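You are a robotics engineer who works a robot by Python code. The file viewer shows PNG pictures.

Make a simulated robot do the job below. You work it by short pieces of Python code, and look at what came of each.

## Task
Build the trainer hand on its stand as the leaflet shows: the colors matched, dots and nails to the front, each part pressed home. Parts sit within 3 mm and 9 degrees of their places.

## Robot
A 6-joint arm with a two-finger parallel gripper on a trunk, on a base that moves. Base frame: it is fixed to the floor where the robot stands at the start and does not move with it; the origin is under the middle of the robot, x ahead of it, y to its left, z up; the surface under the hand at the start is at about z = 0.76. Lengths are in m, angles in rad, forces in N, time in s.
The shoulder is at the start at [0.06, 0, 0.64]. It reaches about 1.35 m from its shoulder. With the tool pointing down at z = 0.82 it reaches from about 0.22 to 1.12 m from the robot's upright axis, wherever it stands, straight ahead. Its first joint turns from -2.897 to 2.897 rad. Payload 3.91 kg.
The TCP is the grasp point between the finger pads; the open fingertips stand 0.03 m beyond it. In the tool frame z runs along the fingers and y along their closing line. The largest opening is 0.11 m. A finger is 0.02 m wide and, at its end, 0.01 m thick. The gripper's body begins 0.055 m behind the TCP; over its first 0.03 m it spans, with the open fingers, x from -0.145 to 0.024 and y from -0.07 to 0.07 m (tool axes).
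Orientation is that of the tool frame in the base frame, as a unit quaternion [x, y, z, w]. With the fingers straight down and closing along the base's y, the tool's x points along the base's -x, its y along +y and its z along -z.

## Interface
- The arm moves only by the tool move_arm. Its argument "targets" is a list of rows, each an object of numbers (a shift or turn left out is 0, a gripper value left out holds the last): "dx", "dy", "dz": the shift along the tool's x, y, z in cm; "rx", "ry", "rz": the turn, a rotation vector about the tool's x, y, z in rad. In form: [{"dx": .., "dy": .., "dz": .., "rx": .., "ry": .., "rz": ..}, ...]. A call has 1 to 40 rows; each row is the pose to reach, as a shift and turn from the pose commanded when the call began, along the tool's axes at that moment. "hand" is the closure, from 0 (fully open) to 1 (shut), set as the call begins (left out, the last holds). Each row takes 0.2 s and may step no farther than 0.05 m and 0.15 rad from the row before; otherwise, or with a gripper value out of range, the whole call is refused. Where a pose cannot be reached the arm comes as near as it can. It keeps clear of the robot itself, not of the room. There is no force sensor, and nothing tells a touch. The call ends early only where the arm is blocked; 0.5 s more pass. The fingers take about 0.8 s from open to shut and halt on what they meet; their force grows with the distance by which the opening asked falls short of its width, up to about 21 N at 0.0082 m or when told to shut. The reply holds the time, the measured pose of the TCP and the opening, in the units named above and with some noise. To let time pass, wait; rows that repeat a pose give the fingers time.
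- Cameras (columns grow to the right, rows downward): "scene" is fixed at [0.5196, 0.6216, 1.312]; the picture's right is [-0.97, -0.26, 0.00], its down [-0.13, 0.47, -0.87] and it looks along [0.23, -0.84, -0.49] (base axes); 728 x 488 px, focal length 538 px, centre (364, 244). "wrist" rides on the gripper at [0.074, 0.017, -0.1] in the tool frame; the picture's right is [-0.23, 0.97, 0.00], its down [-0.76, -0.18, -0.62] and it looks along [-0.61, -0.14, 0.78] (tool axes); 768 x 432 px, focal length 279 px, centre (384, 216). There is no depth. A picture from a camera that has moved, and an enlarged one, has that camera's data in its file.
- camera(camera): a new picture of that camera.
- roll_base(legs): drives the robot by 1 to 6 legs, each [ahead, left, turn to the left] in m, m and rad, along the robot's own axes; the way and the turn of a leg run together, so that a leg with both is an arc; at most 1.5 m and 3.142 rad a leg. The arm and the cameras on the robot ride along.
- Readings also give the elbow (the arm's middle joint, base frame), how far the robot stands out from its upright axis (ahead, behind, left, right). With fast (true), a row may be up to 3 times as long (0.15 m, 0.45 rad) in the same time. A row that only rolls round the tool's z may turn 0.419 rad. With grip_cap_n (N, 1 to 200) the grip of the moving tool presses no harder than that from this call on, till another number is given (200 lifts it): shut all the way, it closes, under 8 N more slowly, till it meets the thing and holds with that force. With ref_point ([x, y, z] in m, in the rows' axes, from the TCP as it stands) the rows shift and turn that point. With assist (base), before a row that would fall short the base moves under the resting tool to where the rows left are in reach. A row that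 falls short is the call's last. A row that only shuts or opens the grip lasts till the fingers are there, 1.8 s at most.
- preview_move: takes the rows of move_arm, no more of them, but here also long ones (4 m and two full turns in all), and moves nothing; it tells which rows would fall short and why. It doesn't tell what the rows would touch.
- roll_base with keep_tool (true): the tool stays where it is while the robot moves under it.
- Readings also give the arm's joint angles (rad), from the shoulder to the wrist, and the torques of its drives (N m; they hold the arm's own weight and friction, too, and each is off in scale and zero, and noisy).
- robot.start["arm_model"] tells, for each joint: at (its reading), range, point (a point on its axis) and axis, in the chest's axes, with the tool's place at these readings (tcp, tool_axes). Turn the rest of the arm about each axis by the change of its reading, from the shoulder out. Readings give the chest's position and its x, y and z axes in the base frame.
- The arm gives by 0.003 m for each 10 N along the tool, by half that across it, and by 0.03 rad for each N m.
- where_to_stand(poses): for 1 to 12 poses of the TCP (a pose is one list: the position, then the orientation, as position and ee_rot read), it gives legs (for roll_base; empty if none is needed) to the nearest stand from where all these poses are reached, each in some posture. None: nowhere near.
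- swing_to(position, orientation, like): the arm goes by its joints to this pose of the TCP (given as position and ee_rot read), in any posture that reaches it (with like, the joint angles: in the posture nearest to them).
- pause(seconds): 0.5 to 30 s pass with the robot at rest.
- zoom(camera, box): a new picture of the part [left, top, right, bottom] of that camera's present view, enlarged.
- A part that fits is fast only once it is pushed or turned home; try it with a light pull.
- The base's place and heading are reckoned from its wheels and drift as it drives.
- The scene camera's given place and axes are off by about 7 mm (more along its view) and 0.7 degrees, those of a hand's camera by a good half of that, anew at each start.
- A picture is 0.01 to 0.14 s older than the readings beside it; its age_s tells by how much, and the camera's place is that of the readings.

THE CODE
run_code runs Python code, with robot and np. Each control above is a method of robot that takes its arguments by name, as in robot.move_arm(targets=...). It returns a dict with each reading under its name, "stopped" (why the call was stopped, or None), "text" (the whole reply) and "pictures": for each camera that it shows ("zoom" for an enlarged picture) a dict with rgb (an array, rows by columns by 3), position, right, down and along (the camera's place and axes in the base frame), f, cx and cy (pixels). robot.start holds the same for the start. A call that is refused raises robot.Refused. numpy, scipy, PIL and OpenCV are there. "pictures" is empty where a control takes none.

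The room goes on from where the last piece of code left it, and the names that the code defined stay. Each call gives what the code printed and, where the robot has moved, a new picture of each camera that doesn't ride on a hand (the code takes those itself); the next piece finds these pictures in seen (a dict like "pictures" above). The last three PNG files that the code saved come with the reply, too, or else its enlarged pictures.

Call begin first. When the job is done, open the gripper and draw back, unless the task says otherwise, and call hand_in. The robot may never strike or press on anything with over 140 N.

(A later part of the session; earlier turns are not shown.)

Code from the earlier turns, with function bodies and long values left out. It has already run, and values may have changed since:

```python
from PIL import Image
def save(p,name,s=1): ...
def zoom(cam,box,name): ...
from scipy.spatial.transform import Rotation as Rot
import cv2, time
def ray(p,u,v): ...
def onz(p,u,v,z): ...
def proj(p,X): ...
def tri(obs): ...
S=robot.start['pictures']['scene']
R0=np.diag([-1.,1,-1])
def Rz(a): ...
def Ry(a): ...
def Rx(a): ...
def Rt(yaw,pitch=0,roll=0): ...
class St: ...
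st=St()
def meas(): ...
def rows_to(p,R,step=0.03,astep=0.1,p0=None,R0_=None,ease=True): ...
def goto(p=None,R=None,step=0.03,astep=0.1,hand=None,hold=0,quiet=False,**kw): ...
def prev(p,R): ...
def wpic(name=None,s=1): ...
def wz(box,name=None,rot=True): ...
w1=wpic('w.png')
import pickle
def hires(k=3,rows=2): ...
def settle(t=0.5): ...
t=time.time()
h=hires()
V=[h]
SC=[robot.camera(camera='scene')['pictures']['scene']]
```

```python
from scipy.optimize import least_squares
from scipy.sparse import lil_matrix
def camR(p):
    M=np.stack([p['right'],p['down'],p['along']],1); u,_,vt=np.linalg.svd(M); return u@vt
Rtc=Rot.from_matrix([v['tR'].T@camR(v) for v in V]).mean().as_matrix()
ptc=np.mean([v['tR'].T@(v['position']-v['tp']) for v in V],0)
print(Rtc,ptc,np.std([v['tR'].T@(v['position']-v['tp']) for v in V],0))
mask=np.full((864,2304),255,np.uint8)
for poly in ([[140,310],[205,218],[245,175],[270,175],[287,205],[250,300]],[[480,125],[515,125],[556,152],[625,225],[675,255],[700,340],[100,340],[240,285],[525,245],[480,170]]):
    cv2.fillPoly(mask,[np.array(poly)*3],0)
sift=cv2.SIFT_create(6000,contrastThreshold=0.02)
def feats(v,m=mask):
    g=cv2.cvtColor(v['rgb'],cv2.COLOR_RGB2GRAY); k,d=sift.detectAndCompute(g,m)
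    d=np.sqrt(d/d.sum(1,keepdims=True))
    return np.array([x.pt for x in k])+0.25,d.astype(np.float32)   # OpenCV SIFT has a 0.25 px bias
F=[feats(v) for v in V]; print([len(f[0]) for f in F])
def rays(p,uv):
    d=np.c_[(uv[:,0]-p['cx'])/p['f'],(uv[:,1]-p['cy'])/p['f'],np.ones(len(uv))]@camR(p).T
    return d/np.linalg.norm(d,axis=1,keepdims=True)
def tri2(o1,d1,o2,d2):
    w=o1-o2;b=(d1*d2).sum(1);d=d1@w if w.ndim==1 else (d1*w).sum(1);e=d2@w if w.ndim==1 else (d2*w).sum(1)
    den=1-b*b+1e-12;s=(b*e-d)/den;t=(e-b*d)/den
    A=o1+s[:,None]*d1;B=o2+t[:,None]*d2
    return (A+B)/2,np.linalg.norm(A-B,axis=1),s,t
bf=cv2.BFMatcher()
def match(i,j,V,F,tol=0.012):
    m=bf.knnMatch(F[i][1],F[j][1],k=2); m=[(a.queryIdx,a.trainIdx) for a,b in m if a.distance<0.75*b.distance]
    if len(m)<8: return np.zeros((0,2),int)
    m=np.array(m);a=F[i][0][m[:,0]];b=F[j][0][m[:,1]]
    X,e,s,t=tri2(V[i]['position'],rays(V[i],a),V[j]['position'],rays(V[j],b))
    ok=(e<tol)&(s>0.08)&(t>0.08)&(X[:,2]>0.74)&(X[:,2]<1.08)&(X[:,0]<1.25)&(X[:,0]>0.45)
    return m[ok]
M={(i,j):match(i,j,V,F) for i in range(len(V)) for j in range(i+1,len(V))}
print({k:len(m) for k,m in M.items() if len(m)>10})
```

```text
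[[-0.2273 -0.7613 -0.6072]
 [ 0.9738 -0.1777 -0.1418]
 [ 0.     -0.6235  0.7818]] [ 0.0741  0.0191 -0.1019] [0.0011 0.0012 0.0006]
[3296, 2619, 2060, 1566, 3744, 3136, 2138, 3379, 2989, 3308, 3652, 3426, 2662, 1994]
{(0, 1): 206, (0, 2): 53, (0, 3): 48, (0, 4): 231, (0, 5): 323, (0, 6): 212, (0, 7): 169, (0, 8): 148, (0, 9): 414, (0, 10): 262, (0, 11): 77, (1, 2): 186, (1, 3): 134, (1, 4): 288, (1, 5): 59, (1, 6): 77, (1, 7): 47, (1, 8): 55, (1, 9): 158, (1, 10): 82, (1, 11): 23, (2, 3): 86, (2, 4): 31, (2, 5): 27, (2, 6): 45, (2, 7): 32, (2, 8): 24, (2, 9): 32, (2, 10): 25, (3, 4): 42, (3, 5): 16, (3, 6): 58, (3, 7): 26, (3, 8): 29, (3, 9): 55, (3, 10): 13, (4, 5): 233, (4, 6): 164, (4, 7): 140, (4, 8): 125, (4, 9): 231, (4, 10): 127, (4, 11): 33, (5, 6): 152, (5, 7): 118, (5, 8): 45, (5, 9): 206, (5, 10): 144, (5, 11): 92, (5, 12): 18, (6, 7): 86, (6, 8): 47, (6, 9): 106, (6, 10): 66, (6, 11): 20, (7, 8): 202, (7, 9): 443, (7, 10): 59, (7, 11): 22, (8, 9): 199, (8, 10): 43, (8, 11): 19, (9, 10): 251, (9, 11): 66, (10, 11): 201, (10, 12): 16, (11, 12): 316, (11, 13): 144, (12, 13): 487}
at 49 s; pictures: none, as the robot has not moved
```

```python
for v in V:
    print(v['tR'].T@(v['position']-v['tp']), np.degrees(Rot.from_matrix(Rtc.T@v['tR'].T@camR(v)).as_rotvec()), np.round(Rot.from_matrix(v['tR']@R0.T).as_euler('ZYX',degrees=True),1))
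A=np.vstack([np.hstack([v['tR'],np.eye(3)]) for v in V]); b=np.hstack([v['position']-v['tp'] for v in V])
x=np.linalg.lstsq(A,b,rcond=None)[0]; print(x,np.std(A@x-b))
```

```text
[ 0.0734  0.0189 -0.1019] [ 0.0052 -0.0136 -0.0421] [-10.   -0.1   0.4]
[ 0.0755  0.0193 -0.1018] [ 0.1708 -0.0723 -0.1012] [-54.9   0.1   0.1]
[ 0.0751  0.0166 -0.1024] [ 0.0796 -0.0366 -0.0348] [-100.    -0.1    0.2]
[ 0.0763  0.0186 -0.1013] [-0.0773  0.056  -0.0338] [-80.1  10.3   0. ]
[ 0.0745  0.0202 -0.1023] [-0.109   0.0749 -0.0746] [-30.2  -0.2  10. ]
[ 0.0745  0.0208 -0.1027] [ 0.068  -0.1014 -0.0642] [-10.2 -12.1   0. ]
[ 0.0753  0.0193 -0.1007] [-0.092  -0.041  -0.0283] [-10.2  14.9  -0.1]
[ 0.0734  0.0192 -0.1027] [0.0799 0.042  0.0446] [30.  -0.1  0.1]
[ 0.072   0.0174 -0.1014] [-0.0562 -0.1233  0.0248] [70.2 -0.   0.3]
[ 0.0736  0.0191 -0.1015] [ 0.1683 -0.0477  0.136 ] [ 20.    0.1 -15.2]
[ 0.0741  0.0206 -0.1016] [0.0028 0.0165 0.002 ] [-10.    0.1   0.1]
[ 0.0731  0.0194 -0.1028] [-0.0907  0.0179 -0.0123] [-10.    0.1   0.1]
[ 0.0745  0.0176 -0.1026] [-0.0251  0.1344  0.0203] [-10.    0.1  -0. ]
[ 0.0728  0.0198 -0.1014] [-0.1243  0.0943  0.1636] [-9.9 10.1 -0.2]
[ 0.0739  0.0177 -0.1005  0.0002  0.0018  0.0015] 0.0007092609690334546
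at 49 s; pictures: none, as the robot has not moved
```

```python
def tracks(M,F,minlen=3):
    par={}
    def find(a):
        while par.setdefault(a,a)!=a: par[a]=par[par[a]]; a=par[a]
        return a
    for (i,j),m in M.items():
        for a,b in m: par[find((i,tuple(np.round(F[i][0][a],2))))]=find((j,tuple(np.round(F[j][0][b],2))))
    T={}
    for a in list(par): T.setdefault(find(a),[]).append(a)
    return [t for t in T.values() if len(t)>=minlen and len({i for i,_ in t})==len(t)]
TR=tracks(M,F); print(len(TR))
def flat(TR):
    return np.array([k for k,t in enumerate(TR) for _ in t]),np.array([i for t in TR for i,_ in t]),np.array([uv for t in TR for _,uv in t])
def resid(Rs,Ps,ti,vi,uv,f=836.8,k1=0,ret=False):
    n=(uv-[1152,648])/f; n=n*(1+k1*(n**2).sum(1,keepdims=True))
    d=np.einsum('nij,nj->ni',Rs[vi],np.c_[n,np.ones(len(n))]); d/=np.linalg.norm(d,axis=1,keepdims=True)
    Mx=np.eye(3)-d[:,:,None]*d[:,None,:]; N=ti.max()+1
    A=np.zeros((N,3,3));b=np.zeros((N,3)); np.add.at(A,ti,Mx); np.add.at(b,ti,np.einsum('nij,nj->ni',Mx,Ps[vi]))
    X=np.linalg.solve(A+1e-9*np.eye(3),b[...,None])[...,0]
    c=np.einsum('nji,nj->ni',Rs[vi],X[ti]-Ps[vi]); e=(c[:,:2]/c[:,2:]-n)*f
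    return (e,X) if ret else e
def poses(x,V,src):
    dR=Rot.from_rotvec(x[:3]).as_matrix()
    Rs=np.array([camR(v)@dR for v in V])
    if src=='cam': Ps=np.array([v['position']+camR(v)@Rtc.T@x[3:6] for v in V])
    else: Ps=np.array([v['tp']+camR(v)@Rtc.T@(ptc+x[3:6]) for v in V])
    return Rs,Ps
ti,vi,uv=flat(TR)
for src in('cam','tcp'):
    s=least_squares(lambda x:resid(*poses(x,V,src),ti,vi,uv).ravel(),np.zeros(6),loss='soft_l1',x_scale=1e-3)
    print(src,s.x,np.median(np.abs(s.fun)))
def posesfree(x,V,src='cam'):
    Rs,Ps=poses(x[:6],V,src); y=x[8:].reshape(-1,6)
    return Rot.from_rotvec(y[:,:3]).as_matrix()@Rs,Ps+y[:,3:]
def fun(x): return np.r_[resid(*posesfree(x,V),ti,vi,uv,836.8*(1+x[6]),x[7]).ravel(),(x[8:].reshape(-1,6)/[.003,.003,.003,.001,.001,.001]).ravel()*0.5]
s=least_squares(fun,np.zeros(8+6*len(V)),loss='soft_l1',f_scale=0.5,x_scale=1e-3,max_nfev=40)
e=resid(*posesfree(s.x,V),ti,vi,uv,836.8*(1+s.x[6]),s.x[7]); bad=set(ti[np.linalg.norm(e,axis=1)>2.0])
TR2=[t for k,t in enumerate(TR) if k not in bad]; ti,vi,uv=flat(TR2); print(len(TR2))
s=least_squares(fun,s.x,loss='soft_l1',f_scale=1.0,x_scale=1e-3,max_nfev=40)
print(s.x[:8],np.median(np.abs(s.fun)))
y=s.x[8:].reshape(-1,6)
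for v,yy in zip(V,y): print(np.round(yy[:3]*1e3,1),np.round(yy[3:]*1e3,1),'tcp-cam',np.round(1e3*(v['tp']+camR(v)@Rtc.T@ptc-v['position']),1))
```

```text
849
cam [ 0.0004  0.0054  0.0002 -0.0045  0.0028  0.0058] 1.032616774356372
tcp [ 0.0014  0.008  -0.0011 -0.0048  0.0009  0.0077] 0.9705790567071251
677
[ 0.0008  0.0033 -0.0004 -0.0046  0.004   0.005   0.0012 -0.0003] 0.14500148018164827
[-0.6  1.3 -1. ] [-0.5  0.5  0. ] tcp-cam [-0.7  0.3  0. ]
[ 1.4 -0.   0.8] [ 0.5 -1.   1.3] tcp-cam [ 0.9 -1.5  0.4]
[-0.8 -0.7  0.3] [1.6 0.3 0.2] tcp-cam [ 2.3 -1.5 -0.4]
[0.  0.3 0.6] [-0.8  0.2  0.3] tcp-cam [ 0.7 -1.9  0.2]
[ 1.5  1.2 -0.8] [-0.3 -0.3  0.1] tcp-cam [-0.5 -1.1 -0.8]
[-0.3 -0.1 -0.2] [-0.  -0.3 -0.1] tcp-cam [ 0.3 -1.6 -0.5]
[ 0.7 -0.6 -0.1] [ 0.3 -0.3 -0. ] tcp-cam [ 1.3 -0.3  0.8]
[-0.5 -0.7  0.7] [-0.3  0.1 -1.5] tcp-cam [-0.4 -0.6 -0.6]
[ 2.   0.5 -0.4] [ 0.1  0.7 -0. ] tcp-cam [-2.5 -1.4  0.5]
[-0.3 -1.4  1. ] [-0.  -0.1  1. ] tcp-cam [-0.3  0.1  0.6]
[0.1 0.9 0.4] [-0.4  0.1 -0.7] tcp-cam [-0.3 -1.5  0.3]
[-0.2  0.9  0.3] [ 0.1  0.1 -0.6] tcp-cam [-1.3 -0.2 -1. ]
[-0.9  0.4 -0.8] [ 0.3  0.3 -0.2] tcp-cam [ 0.4  1.2 -0.7]
[-0.1 -1.3 -0.4] [-0.3 -0.3  0.2] tcp-cam [-1.6 -0.6  0.6]
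at 49 s; pictures: none, as the robot has not moved
```

```python
def chk():
    w=wpic(); z=robot.zoom(camera='wrist',box=[0,0,256,144])['pictures']['zoom']
    tp,tR=meas(); Rr=camR(w)@Rtc.T
    print(st.r['clock'],tp,np.round(1e3*Rr.T@(w['position']-tp),1),np.round(1e3*Rr.T@(z['position']-tp),1),st.r['joint angles'],st.r['chest position'])
for i in range(3): settle(); chk()
p0=st.p.copy()
for d in ([0.005,0,0],[0.01,0,0],[0.02,0,0],[0,0,0],[0,0.01,0],[0,0.02,0],[0,0,0],[0,0,0.01],[0,0,0.02],[0,0,0]):
    goto(p0+d,quiet=True); chk(); settle(); chk()
```

```text
49.6 [0.6801 0.0191 1.0788] [  72.6   19.9 -101.6] [  72.6   19.9 -101.6] [-0.508, 0.319, 0.0, 1.159, 0.11, 1.794, 0.696] [0.0391, -0.3603, 0.638]
50.1 [0.6801 0.0191 1.0788] [  72.5   19.8 -101.6] [  72.5   19.8 -101.6] [-0.508, 0.319, 0.0, 1.159, 0.11, 1.794, 0.696] [0.0391, -0.3603, 0.638]
50.6 [0.6801 0.0191 1.0788] [  72.5   19.8 -101.6] [  72.5   19.8 -101.6] [-0.508, 0.319, 0.0, 1.159, 0.11, 1.794, 0.696] [0.0391, -0.3603, 0.638]
51.2 [0.6858 0.019  1.0796] [  72.9   19.7 -101.6] [  72.9   19.7 -101.6] [-0.504, 0.328, 0.0, 1.145, 0.11, 1.799, 0.695] [0.0392, -0.3602, 0.638]
51.7 [0.6857 0.019  1.0797] [  72.8   19.7 -101.5] [  72.8   19.7 -101.5] [-0.504, 0.328, 0.0, 1.145, 0.11, 1.799, 0.695] [0.0391, -0.3603, 0.638]
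52.4 [0.6921 0.0213 1.0794] [  74.7   18.5 -100.7] [  74.7   18.5 -100.7] [-0.503, 0.337, 0.0, 1.131, 0.11, 1.805, 0.693] [0.0392, -0.3602, 0.638]
52.9 [0.6918 0.0212 1.0797] [  74.7   18.5 -100.7] [  74.7   18.5 -100.7] [-0.503, 0.337, 0.0, 1.131, 0.11, 1.805, 0.693] [0.0391, -0.3603, 0.638]
53.6 [0.6988 0.0197 1.0816] [  71.5   19.8 -100.7] [  71.5   19.8 -100.7] [-0.497, 0.354, 0.0, 1.107, 0.11, 1.813, 0.688] [0.0392, -0.3603, 0.638]
54.1 [0.7023 0.0201 1.0798] [  73.8   19.3 -102.4] [  73.8   19.3 -102.4] [-0.496, 0.356, 0.0, 1.103, 0.11, 1.813, 0.688] [0.0392, -0.3602, 0.638]
54.8 [0.6812 0.0204 1.0777] [  74.4   19.4 -102.5] [  74.4   19.4 -102.5] [-0.51, 0.319, 0.0, 1.159, 0.11, 1.792, 0.698] [0.0391, -0.3602, 0.638]
55.3 [0.6809 0.0201 1.0782] [  74.4   19.5 -102.5] [  74.4   19.5 -102.5] [-0.51, 0.319, 0.0, 1.159, 0.11, 1.794, 0.698] [0.0391, -0.3603, 0.638]
55.8 [0.6811 0.0292 1.0795] [  74.4   19.7 -102.7] [  74.4   19.7 -102.7] [-0.518, 0.328, 0.0, 1.145, 0.112, 1.798, 0.709] [0.0392, -0.3601, 0.638]
56.3 [0.6811 0.0291 1.0795] [  74.4   19.8 -102.6] [  74.4   19.8 -102.6] [-0.518, 0.328, 0.0, 1.145, 0.112, 1.798, 0.709] [0.0391, -0.3602, 0.638]
57.0 [0.6804 0.0384 1.0775] [  73.6   21.5 -104. ] [  73.6   21.5 -104. ] [-0.531, 0.339, 0.0, 1.131, 0.113, 1.799, 0.721] [0.0392, -0.3601, 0.638]
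57.5 [0.6801 0.0383 1.0778] [  73.6   21.5 -104. ] [  73.6   21.5 -104. ] [-0.531, 0.339, 0.0, 1.131, 0.113, 1.799, 0.721] [0.0391, -0.3602, 0.638]
58.2 [0.6804 0.0209 1.079 ] [  73.4   19.4 -102.1] [  73.4   19.4 -102.1] [-0.51, 0.319, 0.0, 1.159, 0.112, 1.794, 0.698] [0.0391, -0.3602, 0.638]
58.7 [0.6803 0.0206 1.0793] [  73.4   19.5 -102.1] [  73.4   19.5 -102.1] [-0.51, 0.319, 0.0, 1.159, 0.11, 1.794, 0.698] [0.0391, -0.3603, 0.638]
59.3 [0.6814 0.0193 1.0895] [  75.    20.1 -102.7] [  75.    20.1 -102.7] [-0.51, 0.325, 0.0, 1.131, 0.11, 1.815, 0.7] [0.0391, -0.3603, 0.638]
59.8 [0.6814 0.0194 1.0893] [  75.1   20.  -102.7] [  75.1   20.  -102.7] [-0.51, 0.325, 0.0, 1.131, 0.112, 1.817, 0.7] [0.0391, -0.3603, 0.638]
60.4 [0.6817 0.0215 1.0995] [  74.4   18.4 -101.2] [  74.4   18.4 -101.2] [-0.51, 0.328, 0.0, 1.107, 0.112, 1.836, 0.703] [0.0391, -0.3602, 0.638]
60.9 [0.6817 0.0215 1.0993] [  74.5   18.4 -101.3] [  74.5   18.4 -101.3] [-0.51, 0.328, 0.0, 1.107, 0.112, 1.836, 0.703] [0.0391, -0.3603, 0.638]
61.5 [0.6819 0.0195 1.0787] [  73.    19.1 -102.5] [  73.    19.1 -102.5] [-0.508, 0.321, 0.0, 1.155, 0.11, 1.796, 0.696] [0.0391, -0.3602, 0.638]
62.0 [0.6819 0.0194 1.079 ] [  73.1   19.1 -102.6] [  73.1   19.1 -102.6] [-0.508, 0.321, 0.0, 1.155, 0.11, 1.796, 0.696] [0.0391, -0.3603, 0.638]
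at 62 s; pictures: scene, 230_zoom.png, 233_zoom.png, 236_zoom.png
```

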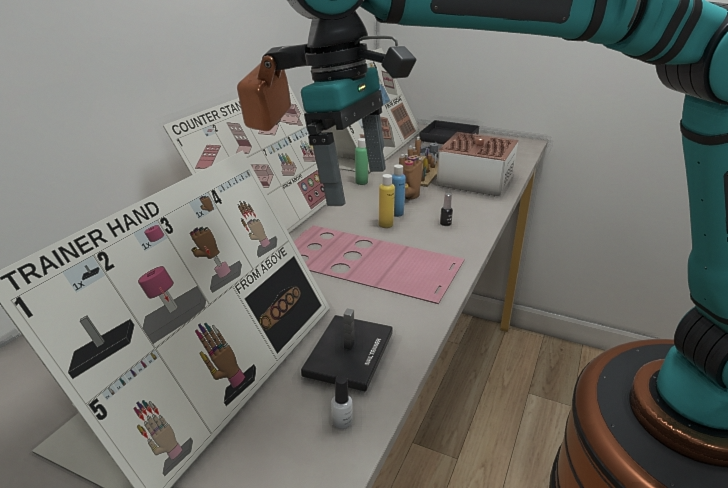

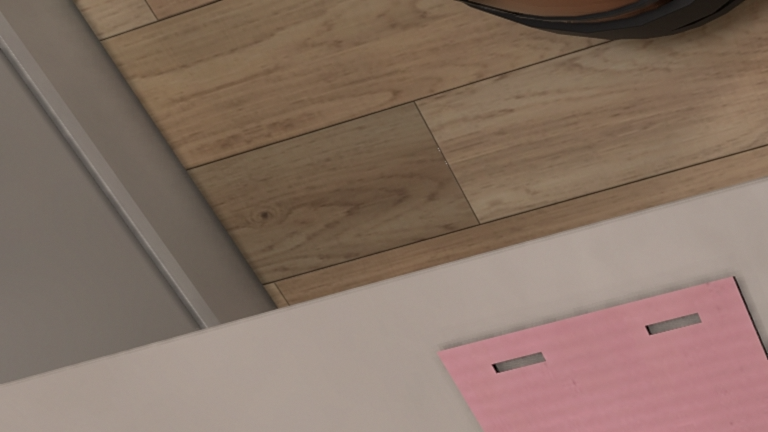

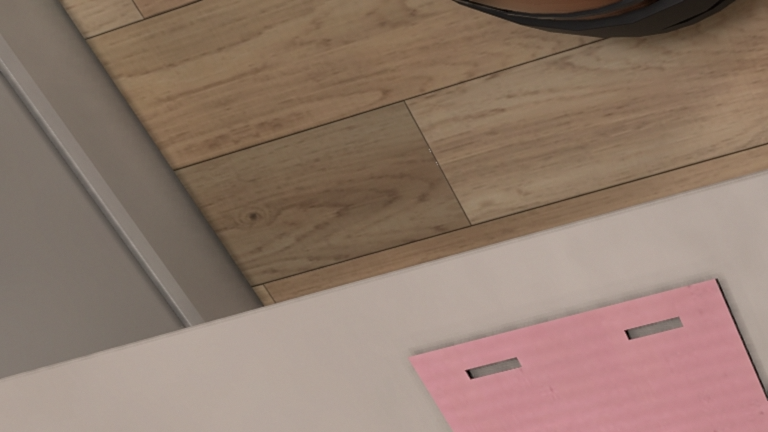

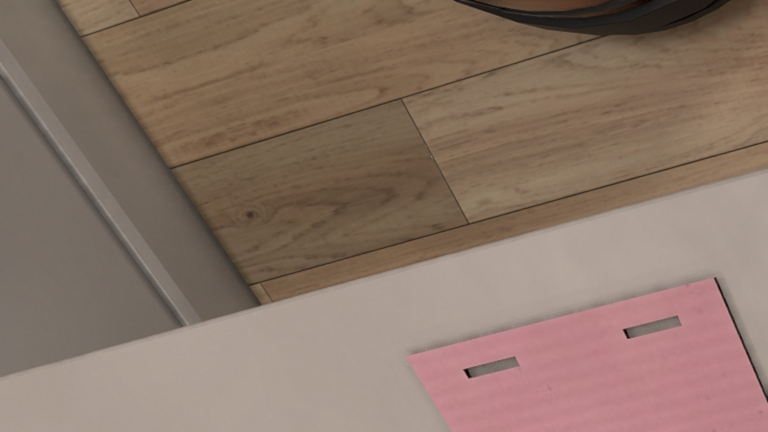

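```python
XC=s.x[:6].copy(); XFREE=s.x.copy()
Rtc1=Rtc@Rot.from_rotvec(XC[:3]).as_matrix(); ptc1=ptc+XC[3:6]; print(ptc1)
from PIL import ImageDraw
def toolpix(p,X):
    c=(np.atleast_2d(X)-ptc1)@Rtc1
    return np.c_[p['cx']+p['f']*c[:,0]/c[:,2],p['cy']+p['f']*c[:,1]/c[:,2]]
def grip(h,cap=None):
    kw={} if cap is None else dict(grip_cap_n=cap)
    r=robot.move_arm(targets=[dict(dx=0)],hand=float(h),**kw); st.r=r; print('gap',r['finger_gap'],r['stopped']); return r
def drawf(p,gap):
    im=Image.fromarray(p['rgb']); d=ImageDraw.Draw(im)
    for sg in(-1,1):
        y=sg*gap/2
        d.line([tuple(a) for a in toolpix(p,[[.01,y,-.02],[.01,y,.03],[-.01,y,.03],[-.01,y,-.02]])],fill=(0,255,0))
        d.line([tuple(a) for a in toolpix(p,[[.01,y,.03],[.01,y+sg*.01,.03],[.01,y+sg*.01,0]])],fill=(255,255,0))
    return np.array(im)
goto([0.66,-0.18,1.0],Rt(-10,0)); settle()
G={}
G['o']=[wz([190,160,318,232]),wz([460,115,588,187])]
grip(1); settle()
G['c']=[wz([320,130,448,202]),wz([260,120,516,264])]
save(np.vstack([np.hstack([drawf(p,0.11) for p in G['o']]),np.hstack([drawf(p,0) for p in G['c']])]),'m.png')
```

```text
[ 0.0695  0.0231 -0.097 ]
t 64.0 pos [ 0.6624 -0.1791  1.0003] err mm [2.4 0.9 0.3] rot err [-0.23  0.02  0.02] gap 0.11
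gap 0.0002 None
at 66 s; pictures: scene, m.png
```

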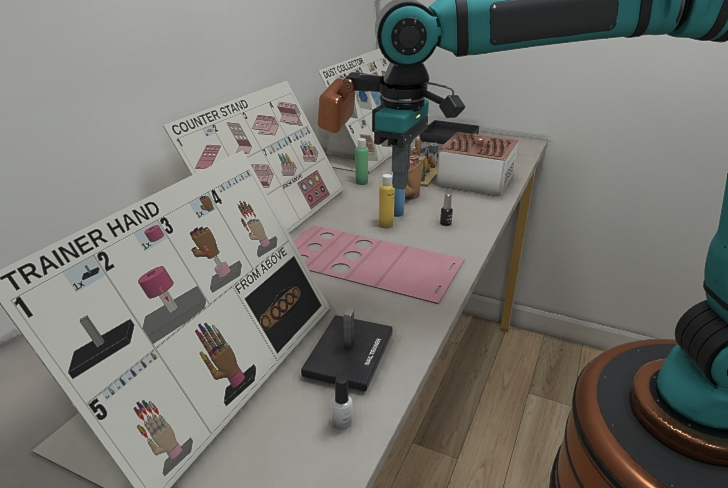

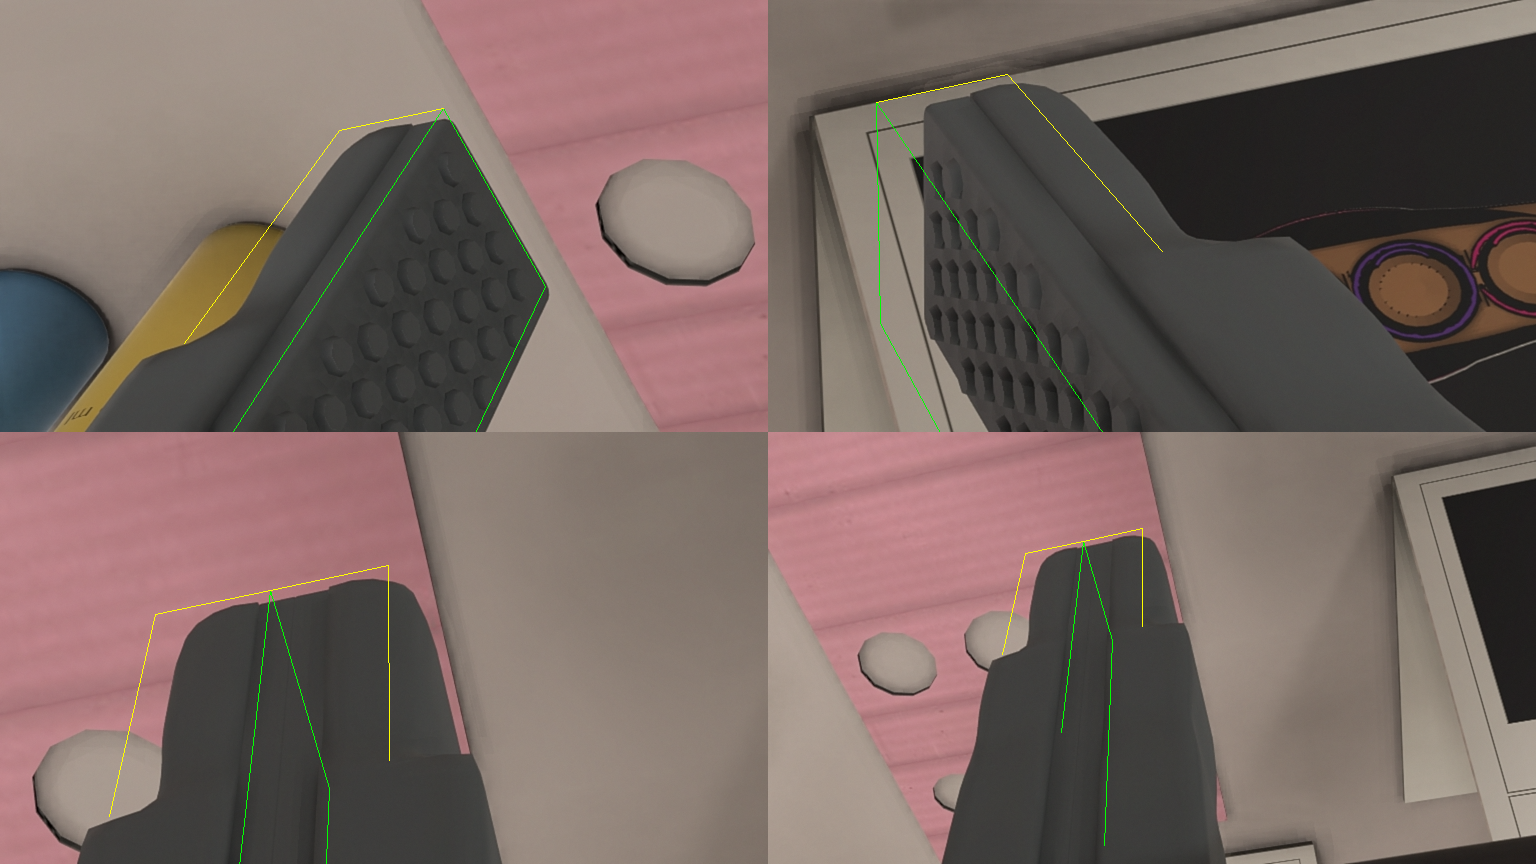

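```python
cmdV=[([0.80,-0.66,1.17],Rt(-10)),([0.74,-0.62,1.14],Rt(-55)),([0.72,-0.62,1.14],Rt(-100)),([0.70,-0.66,1.08],Rt(-80,10)),([0.68,-0.72,1.05],Rt(-30,0,10)),([0.62,-0.70,1.05],Rt(-10,-12)),([0.72,-0.68,1.08],Rt(-10,15)),([0.70,-0.72,1.10],Rt(30)),([0.72,-0.74,1.12],Rt(70)),([0.72,-0.62,1.12],Rt(20,0,-15)),([0.72,-0.45,1.12],Rt(-10)),([0.70,-0.25,1.12],Rt(-10)),([0.68,-0.05,1.12],Rt(-10)),([0.68,0.02,1.08],Rt(-10,10))]
for v,(p,R) in zip(V,cmdV): v['cp']=np.array(p); v['cR']=R
fobs=[(G['o'][0],412,124,-1,1),(G['o'][1],204,95,1,1),(G['c'][0],258,170,-1,0),(G['c'][0],329,156,1,0)]
def fres(x,z):
    Rc=Rtc@Rot.from_rotvec(x[:3]).as_matrix(); pc=ptc+x[3:6]; out=[]
    for p,u,v,sg,op in fobs:
        c=(np.array([z[0],sg*(z[2]+op*z[3]/2),z[1]])-pc)@Rc
        out+=[(p['cx']+p['f']*c[0]/c[2]-u)/2,(p['cy']+p['f']*c[1]/c[2]-v)/2]
    return np.r_[out,(z[0]-.01)/.0005,(z[1]-.03)/.0007,(z[3]-.111)/.001]
def fun2(xx):
    x=xx[:-4]; Rs,Ps=posesfree(x,V); y=x[8:].reshape(-1,6)
    Rc=Rtc@Rot.from_rotvec(x[:3]).as_matrix(); pc=ptc+x[3:6]
    tcp=Ps-(Rs@Rc.T)@pc
    return np.r_[resid(Rs,Ps,ti,vi,uv).ravel()/0.3,(y/[.001,.001,.001,.0008,.0008,.0008]).ravel(),((tcp-[v['tp'] for v in V])/.001).ravel(),fres(x,xx[-4:]),x[6:8]*1e4]
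x0=np.r_[XFREE,0.01,0.03,0.003,0.111]; x0[6:8]=0
s=least_squares(fun2,x0,loss='soft_l1',f_scale=2.0,x_scale=1e-3,max_nfev=40)
XC=s.x[:6].copy(); Rtc1=Rtc@Rot.from_rotvec(XC[:3]).as_matrix(); ptc1=ptc+XC[3:6]
print(XC,ptc1,s.x[-4:],fres(s.x,s.x[-4:]))
Rs,Ps=posesfree(s.x[:-4],V)
for v,R_,P_ in zip(V,Rs,Ps):
    v.setdefault('raw',{k:v[k] for k in('position','right','down','along')})
    tR=R_@Rtc1.T; tcp=P_-tR@ptc1
    print('vs cmd',np.round(1e3*(tcp-v['cp']),1),'vs read',np.round(1e3*(tcp-v['tp']),1),'rot vs cmd',np.round(np.degrees(Rot.from_matrix(tR@v['cR'].T).as_rotvec()),2))
def withpose(v,R_,P_):
    q=dict(v); q.update(position=P_,right=R_[:,0],down=R_[:,1],along=R_[:,2]); return q
VB=[withpose(v,R_,P_) for v,R_,P_ in zip(V,Rs,Ps)]
save(VB[0],'a.png'); save(VB[3],'b.png'); save(VB[9],'c.png')
```

```text
[ 0.0006  0.0035 -0.0012 -0.0047  0.0022  0.0057] [ 0.0694  0.0212 -0.0963] [0.0094 0.0298 0.0031 0.1137] [-0.8315  0.1775 -1.4944 -0.3662 -0.2374  0.4678  0.1835 -0.1735 -1.1853 -0.2548  2.7455]
vs cmd [1.1 1.2 0.7] vs read [ 0.   0.3 -0.1] rot vs cmd [ 0.25 -0.08 -0.02]
vs cmd [1.4 0.2 0.6] vs read [ 0.8 -0.   0.8] rot vs cmd [0.28 0.09 0.15]
vs cmd [0.4 1.3 0.2] vs read [ 0.8 -0.4  0.7] rot vs cmd [-0.16 -0.18  0.03]
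vs cmd [0.5 1.6 0.7] vs read [-0.1  0.6  0.1] rot vs cmd [0.23 0.02 0.02]
vs cmd [ 0.3  0.5 -1.2] vs read [0.6 0.6 1.1] rot vs cmd [-0.06 -0.19 -0.12]
vs cmd [ 1.3 -0.2  0.4] vs read [-0.3  1.2  0.5] rot vs cmd [-0.07  0.01 -0.19]
vs cmd [1.2 2.  0.1] vs read [-0.8  0.2 -0.9] rot vs cmd [-0.14 -0.21 -0.17]
vs cmd [1.5 0.8 0.3] vs read [-0.8  0.7 -0.7] rot vs cmd [ 0.13 -0.    0.04]
vs cmd [ 1.1  0.5 -0.4] vs read [ 0.6  1.4 -0.3] rot vs cmd [0.2  0.17 0.08]
vs cmd [0.9 1.  0.2] vs read [-0.5  0.  -0. ] rot vs cmd [-0.16  0.1  -0.14]
vs cmd [ 1.1 -0.  -1. ] vs read [-0.1  1.7 -1.2] rot vs cmd [0.15 0.14 0.05]
vs cmd [ 1.3  0.9 -0.2] vs read [1.  0.3 0.3] rot vs cmd [0.11 0.07 0.07]
vs cmd [ 0.5 -1.4 -1.5] vs read [-0.5 -0.9  0.3] rot vs cmd [0.08 0.07 0.06]
vs cmd [ 1.5 -0.5 -1.9] vs read [ 1.2  0.3 -0.5] rot vs cmd [-0.04 -0.07  0.01]
at 66 s; pictures: none, as the robot has not moved
```

```python
def crop(p,box,s=1,tick=100):
    l,t,r_,b=box; im=Image.fromarray(p['rgb']).crop(box).resize((int((r_-l)*s),int((b-t)*s)),Image.BICUBIC); d=ImageDraw.Draw(im)
    for u in range(-(-l//tick)*tick,r_,tick): d.line([((u-l)*s,0),((u-l)*s,8)],fill=(0,255,0)); d.text(((u-l)*s+2,8),str(u),fill=(0,255,0))
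    for v in range(-(-t//tick)*tick,b,tick): d.line([(0,(v-t)*s),(8,(v-t)*s)],fill=(0,255,0)); d.text((10,(v-t)*s-4),str(v),fill=(0,255,0))
    return np.array(im)
save(crop(VB[0],(900,0,2000,864)),'a.png'); save(crop(VB[3],(1204,0,2304,864)),'b.png'); save(crop(VB[9],(700,0,1800,864)),'c.png')
```

```text
at 66 s; pictures: a.png, b.png, c.png
```

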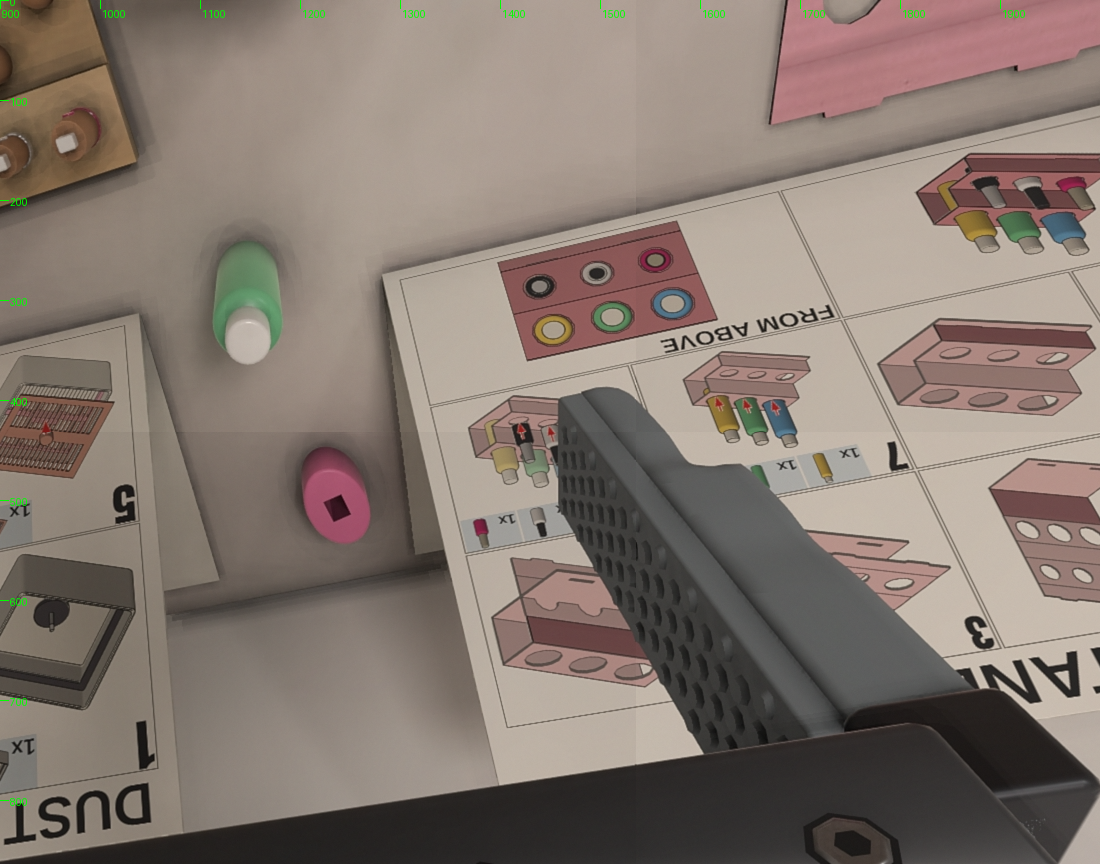

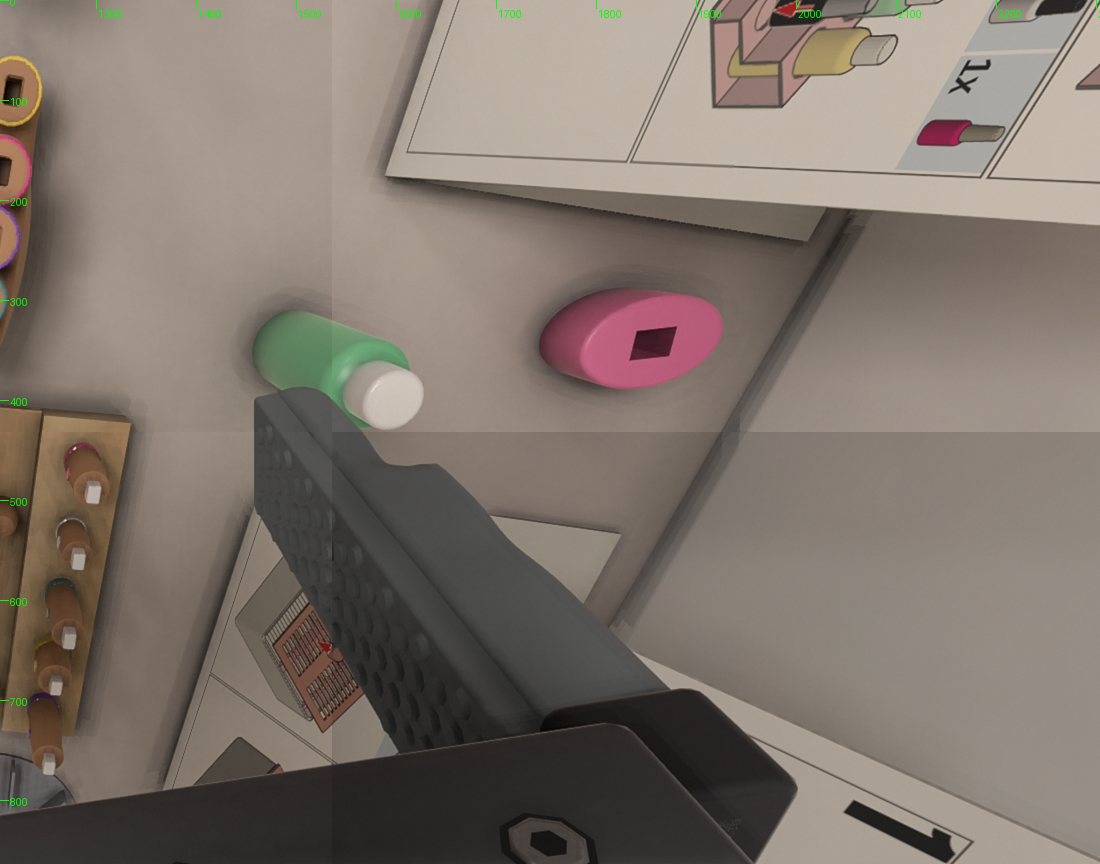

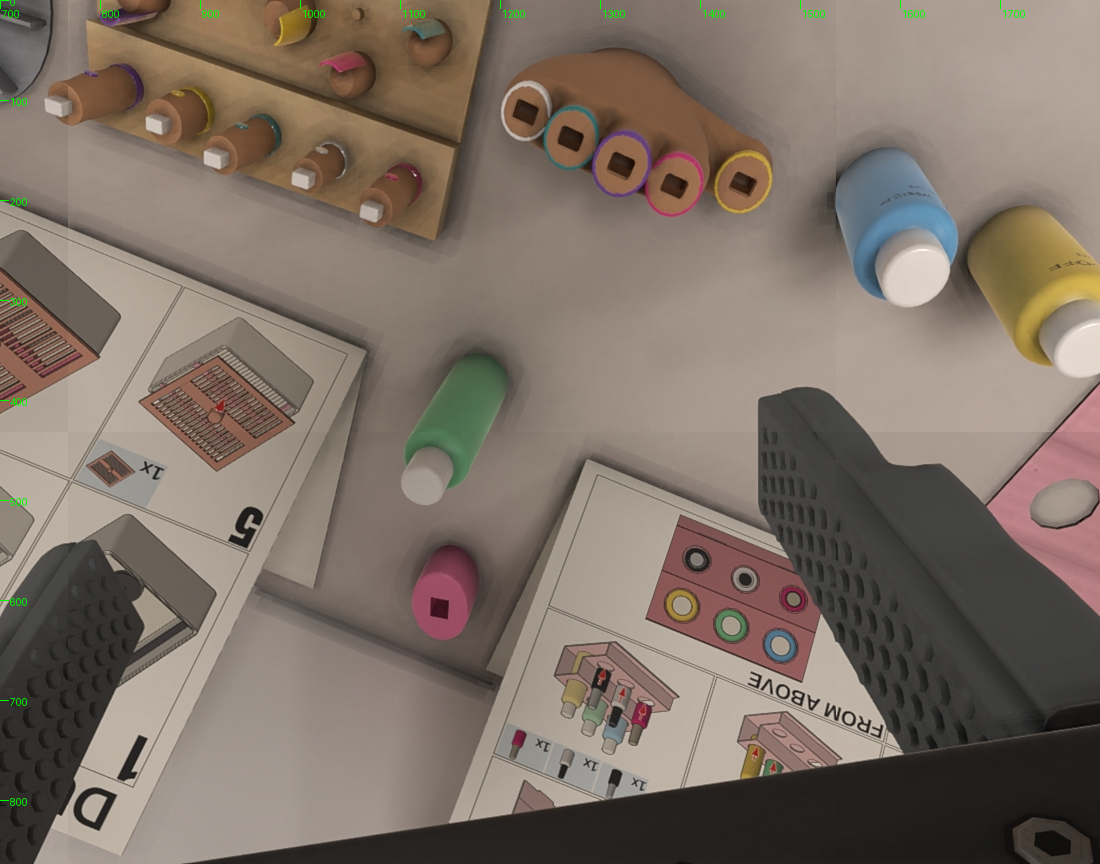

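```python
a,b,c=VB[0],VB[3],VB[9]
def T(name,*obs):
    X,e=tri(obs); print(name,X,e); return X
A=lambda u,v:(a,u+900,v); B=lambda u,v:(b,u+1204,v); C=lambda u,v:(c,u+700,v)
T('cuff hole',A(337.5,508),B(653,343),C(439,608))
T('h1',A(324,502),B(636,331),C(448.5,597.5));T('h2',A(343,494),B(629,360),C(430.5,598))
T('h1',A(343,494),B(636,331),C(448.5,597.5));T('h2',A(324,502),B(629,360),C(430.5,598));T('h3',A(351,514),B(677,326),C(448,618));T('h4',A(332,522),B(670,355),C(430,619))
T('cap',A(247,342),B(390,398),C(425,484))
T('CS corner',A(383,273),B(386,176),C(587,459))
T('CS foot back',A(414,554),B(808,241),C(486,668))
T('CS inner mid',A(431,407),B(629,161),C(548,608))
T('CS inner 2/3',A(466,556),B(985,178),C(492,757))
T('DC corner',A(139,314),C(367,350))
T('DC foot back',A(218,580),B(621,534),C(314,588))
T('DC inner top',A(157,768),B(973,842))
T('DC top',C(122,855),(VB[2],1137*2,228*2))
print('wall',onz(a,900+180,615,0.76),onz(a,900+440,566,0.76),onz(b,1204+620,622,0.76),onz(b,1204+845,222,0.76))
SC.append(robot.camera(camera='scene')['pictures']['scene'])
zoom('scene',[290,30,490,200],'z1.png')
goto([0.64,-0.10,1.0],Rt(-100)); settle()
zoom('scene',[300,30,560,204],'z2.png')
```

```text
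cuff hole [ 0.9997 -0.6756  0.7956] [[-0.2, 0.1], [-0.4, 0.6], [0.5, 0.2]]
h1 [ 1.0044 -0.6772  0.776 ] [[10.8, -1.9], [-4.1, 9.0], [-4.4, -2.2]]
h2 [ 0.9752 -0.6739  0.82  ] [[-13.1, -0.3], [4.2, -8.7], [5.2, 5.2]]
h1 [ 0.9949 -0.6709  0.7893] [[-1.9, 0.5], [-1.1, -0.7], [1.2, 1.2]]
h2 [ 0.9908 -0.6818  0.7979] [[-0.3, -0.2], [1.0, 0.2], [0.3, -0.2]]
h3 [ 1.0089 -0.6693  0.7929] [[-0.0, 0.3], [-1.4, 0.3], [0.2, 0.5]]
h4 [ 1.0039 -0.6801  0.8027] [[1.8, -0.5], [0.8, 1.8], [-0.5, -1.0]]
cap [ 0.8566 -0.6763  0.8752] [[1.5, -0.6], [1.0, 0.4], [-1.1, -1.0]]
CS corner [ 0.8837 -0.606   0.7702] [[-0.7, 0.7], [-1.1, -1.0], [-0.0, 0.6]]
CS foot back [ 1.0745 -0.641   0.7629] [[0.6, 0.3], [-2.9, 0.9], [-0.2, 0.6]]
CS inner mid [ 0.9324 -0.6056  0.8497] [[-0.1, -0.3], [1.2, 0.3], [0.3, -0.3]]
CS inner 2/3 [ 0.9754 -0.6137  0.9261] [[-0.0, -0.4], [3.1, 0.4], [0.3, -0.7]]
DC corner [ 0.8514 -0.7433  0.7628] [[-0.2, 0.0], [0.2, 0.1]]
DC foot back [ 1.0404 -0.7774  0.7619] [[1.2, 0.0], [-0.8, 0.3], [-0.8, -0.2]]
DC inner top [ 0.9805 -0.7751  1.    ] [[0.5, 0.1], [-0.9, 0.5]]
DC top [ 0.999  -0.7691  1.0251] [[0.2, -0.1], [0.2, 0.3]]
wall [ 1.0586 -0.818   0.76  ] [ 1.0931 -0.627   0.76  ] [ 1.0584 -0.8302  0.76  ] [ 1.0906 -0.634   0.76  ]
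t 69.9 pos [ 0.6417 -0.1002  0.9998] err mm [ 1.7 -0.2 -0.2] rot err [-0.41 -0.05  0.02] gap 0.0002
at 70 s; pictures: scene, z1.png, z2.png
```

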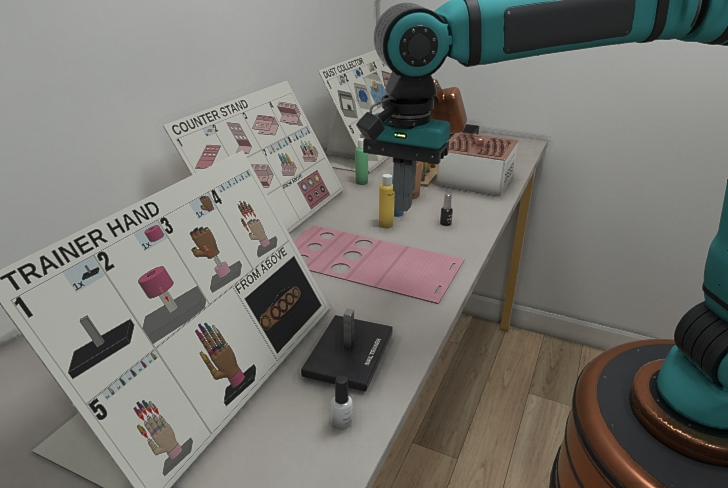

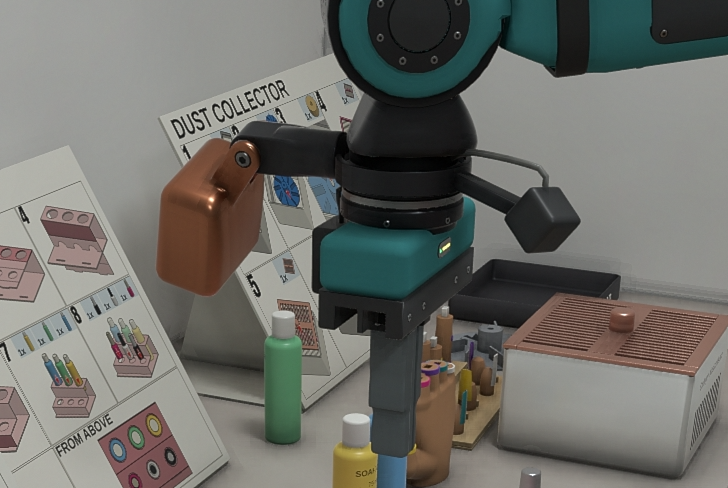

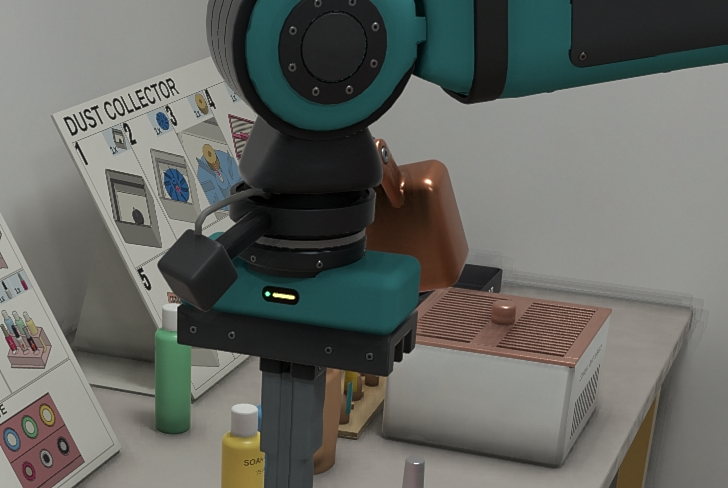

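```python
e,XM=resid(Rs,Ps,ti,vi,uv,ret=True)
cnt=np.bincount(ti)
UA=np.array([np.cos(np.radians(-10.1)),np.sin(np.radians(-10.1)),0]); VA=np.array([-UA[1],UA[0],0])
def uvz(X): X=np.asarray(X); return np.stack([X@UA,X@VA,X[...,2]],-1)
def xyz(u,v,z): return u*UA+v*VA+np.array([0,0,z])
def plane(P,it=500,tol=0.001):
    rng=np.random.default_rng(0);best=None
    for _ in range(it):
        q=P[rng.choice(len(P),3,replace=False)];n=np.cross(q[1]-q[0],q[2]-q[0]);n/=np.linalg.norm(n)+1e-12
        ok=np.abs((P-q[0])@n)<tol
        if best is None or ok.sum()>best.sum(): best=ok
    c=P[best].mean(0);n=np.linalg.svd(P[best]-c)[2][2]; n*=np.sign(n[2])
    return c,n,P[best]
U=uvz(XM); PL={}
for nm,sel in dict(DC=(U[:,1]<-0.585)&(U[:,0]>0.96),CS=(U[:,1]>-0.447)&(U[:,1]<-0.05)&(U[:,0]>0.97),TH=(U[:,1]>0.02)&(U[:,0]>0.77)).items():
    c_,n_,pts=plane(XM[sel]); PL[nm]=(c_,n_,pts); print(nm,len(pts),uvz(c_),uvz(n_),np.degrees(np.arctan2(-n_[1],-n_[0])),uvz(pts).min(0),uvz(pts).max(0))
def szoom(box): return robot.zoom(camera='scene',box=[int(b) for b in box])['pictures']['zoom']
def warp_plane(src,dst,c,n):
    h,w=dst['rgb'].shape[:2]; uu,vv=np.meshgrid(np.arange(w)+.5,np.arange(h)+.5)
    d=rays(dst,np.c_[uu.ravel(),vv.ravel()]); o=np.array(dst['position']); X=o+d*(((c-o)@n)/(d@n))[:,None]
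    q=(proj(src,X)-.5).reshape(h,w,2).astype(np.float32)
    return cv2.remap(src['rgb'],q[...,0],q[...,1],cv2.INTER_CUBIC),X.reshape(h,w,3)
goto([0.60,-0.3,1.15],Rt(-10)); settle()
obsS=[]
for nm,box,vs in [('DC',[300,45,480,166],[0,7,9]),('CS',[160,75,360,209],[0,10,5]),('TH',[130,160,360,314],[12,13,11]),('TH',[60,290,330,471],[12,13])]:
    z=szoom(box); fz=feats(z,None)
    for k in vs:
        im,X=warp_plane(VB[k],z,*PL[nm][:2]); fw=feats(dict(rgb=im),None)
        m=[(a.queryIdx,a.trainIdx) for a,b in bf.knnMatch(fw[1],fz[1],k=2) if a.distance<0.7*b.distance]; n0=len(obsS)
        for i,j in m:
            if np.linalg.norm(fw[0][i]-fz[0][j])<60:
                o,d=ray(z,*fw[0][i]); c_,n_=PL[nm][:2]; obsS.append(np.r_[o+d*((c_-o)@n_)/(d@n_),(fz[0][j]-[z['cx'],z['cy']])/z['f']])
        print(nm,k,len(obsS)-n0)
obsS=np.array(obsS); RS0=camR(S); PS0=np.array(S['position'])
def fs(x):
    c=(obsS[:,:3]-PS0-x[3:])@(RS0@Rot.from_rotvec(x[:3]).as_matrix()); return ((c[:,:2]/c[:,2:]-obsS[:,3:])*2000).ravel()
ss=least_squares(fs,np.zeros(6),loss='cauchy',x_scale=1e-3); print(ss.x,np.median(np.abs(ss.fun)))
RS1=RS0@Rot.from_rotvec(ss.x[:3]).as_matrix(); PS1=PS0+ss.x[3:]
def sfix(p): return withpose(p,RS1,PS1)
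save(z,'z1.png')
```

```text
DC 224 [ 1.0281 -0.7183  0.873 ] [-0.8661  0.0034  0.4999] -10.327472166738945 [ 0.9706 -0.9689  0.7707] [ 1.1083 -0.5857  1.0119]
CS 238 [ 1.0286 -0.2805  0.854 ] [-0.8651  0.0037  0.5015] -10.34784951622994 [ 0.9828 -0.4321  0.7738] [ 1.0844 -0.0891  0.9504]
TH 49 [0.8218 0.1255 0.8607] [-0.8669  0.0039  0.4984] -10.359475930749532 [0.7711 0.035  0.7726] [0.8355 0.2517 0.8837]
t 74.7 pos [ 0.6015 -0.298   1.1508] err mm [1.5 2.  0.8] rot err [ 0.22 -0.13 -0.21] gap 0.0002
DC 0 175
DC 7 81
DC 9 234
CS 0 202
CS 10 97
CS 5 52
TH 12 159
TH 13 118
TH 11 212
TH 12 212
TH 13 149
[ 0.0083  0.0113 -0.0009 -0.0022 -0.0049 -0.0024] 0.289456031381221
at 75 s; pictures: scene, z1.png
```

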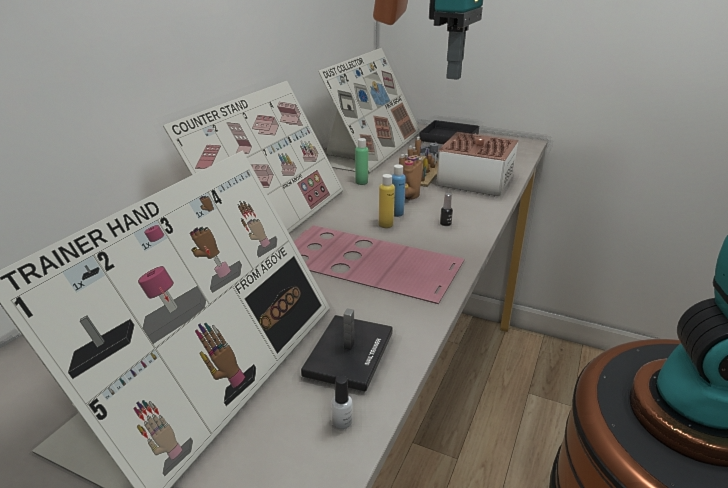

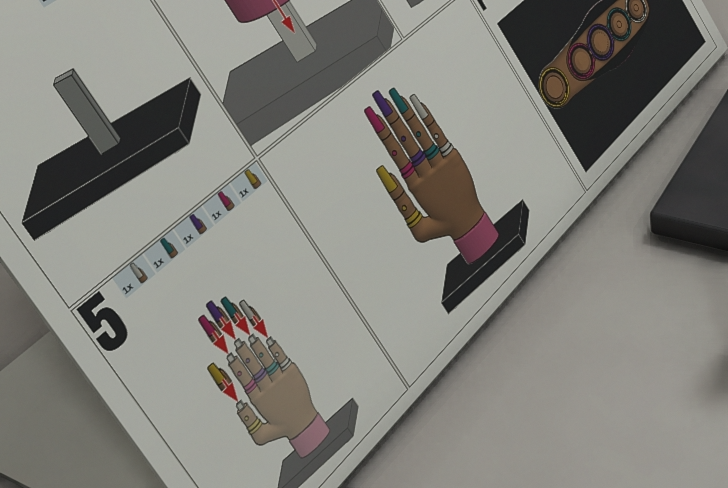

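```python
TY=-10.35
UA=np.array([np.cos(np.radians(TY)),np.sin(np.radians(TY)),0]); VA=np.array([-UA[1],UA[0],0])
def wfix(p):
    R_=camR(p); return withpose(p,R_@Rot.from_rotvec(XC[:3]).as_matrix(),np.array(p['position'])+R_@Rtc.T@XC[3:6])
def toolof(p):
    R_=camR(p)@Rtc1.T; return np.array(p['position'])-R_@ptc1,R_
def boxpts(lo,hi): return np.array([[x,y,z] for x in(lo[0],hi[0]) for y in(lo[1],hi[1]) for z in(lo[2],hi[2])])
def drawbox(d,p,P,col):
    q=proj(p,P)
    for i in range(8):
        for k in(1,2,4):
            if not i&k: d.line([tuple(q[i]),tuple(q[i|k])],fill=col)
GV=[]
grip(0.4)
for yaw in(-14,-104,76):
    goto([0.60,-0.05,0.97],Rt(yaw)); settle()
    tp,tR=toolof(wfix(wpic())); z=sfix(szoom([300,20,620,234])); GV.append((z,tp,tR))
def gdraw(boxes):
    out=[]
    for z,tp,tR in GV:
        im=Image.fromarray(z['rgb']); d=ImageDraw.Draw(im)
        for lo,hi in boxes: drawbox(d,z,boxpts(lo,hi)@tR.T+tp,(0,255,0))
        out.append(np.array(im))
    return out
BX=[((-.024,-.06,-.072),(.024,.06,-.055)),((-.01,.033,-.055),(.01,.043,.03)),((-.145,-.045,-.15),(-.10,.045,-.07))]
for i,o in enumerate(gdraw(BX)): save(o,f'z{i}.png',1.5)
```

```text
gap 0.0663 None
t 78.7 pos [ 0.6019 -0.0492  0.9692] err mm [ 1.9  0.8 -0.8] rot err [-0.03 -0.23  0.11] gap 0.0663
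t 82.9 pos [ 0.6004 -0.0495  0.97  ] err mm [0.4 0.5 0. ] rot err [-0.37  0.29  0.03] gap 0.0663
t 85.7 pos [ 0.6009 -0.05    0.9692] err mm [ 0.9  0.  -0.8] rot err [  0.42  -0.05 140.11] gap 0.0663
at 86 s; pictures: scene, z0.png, z1.png, z2.png
```

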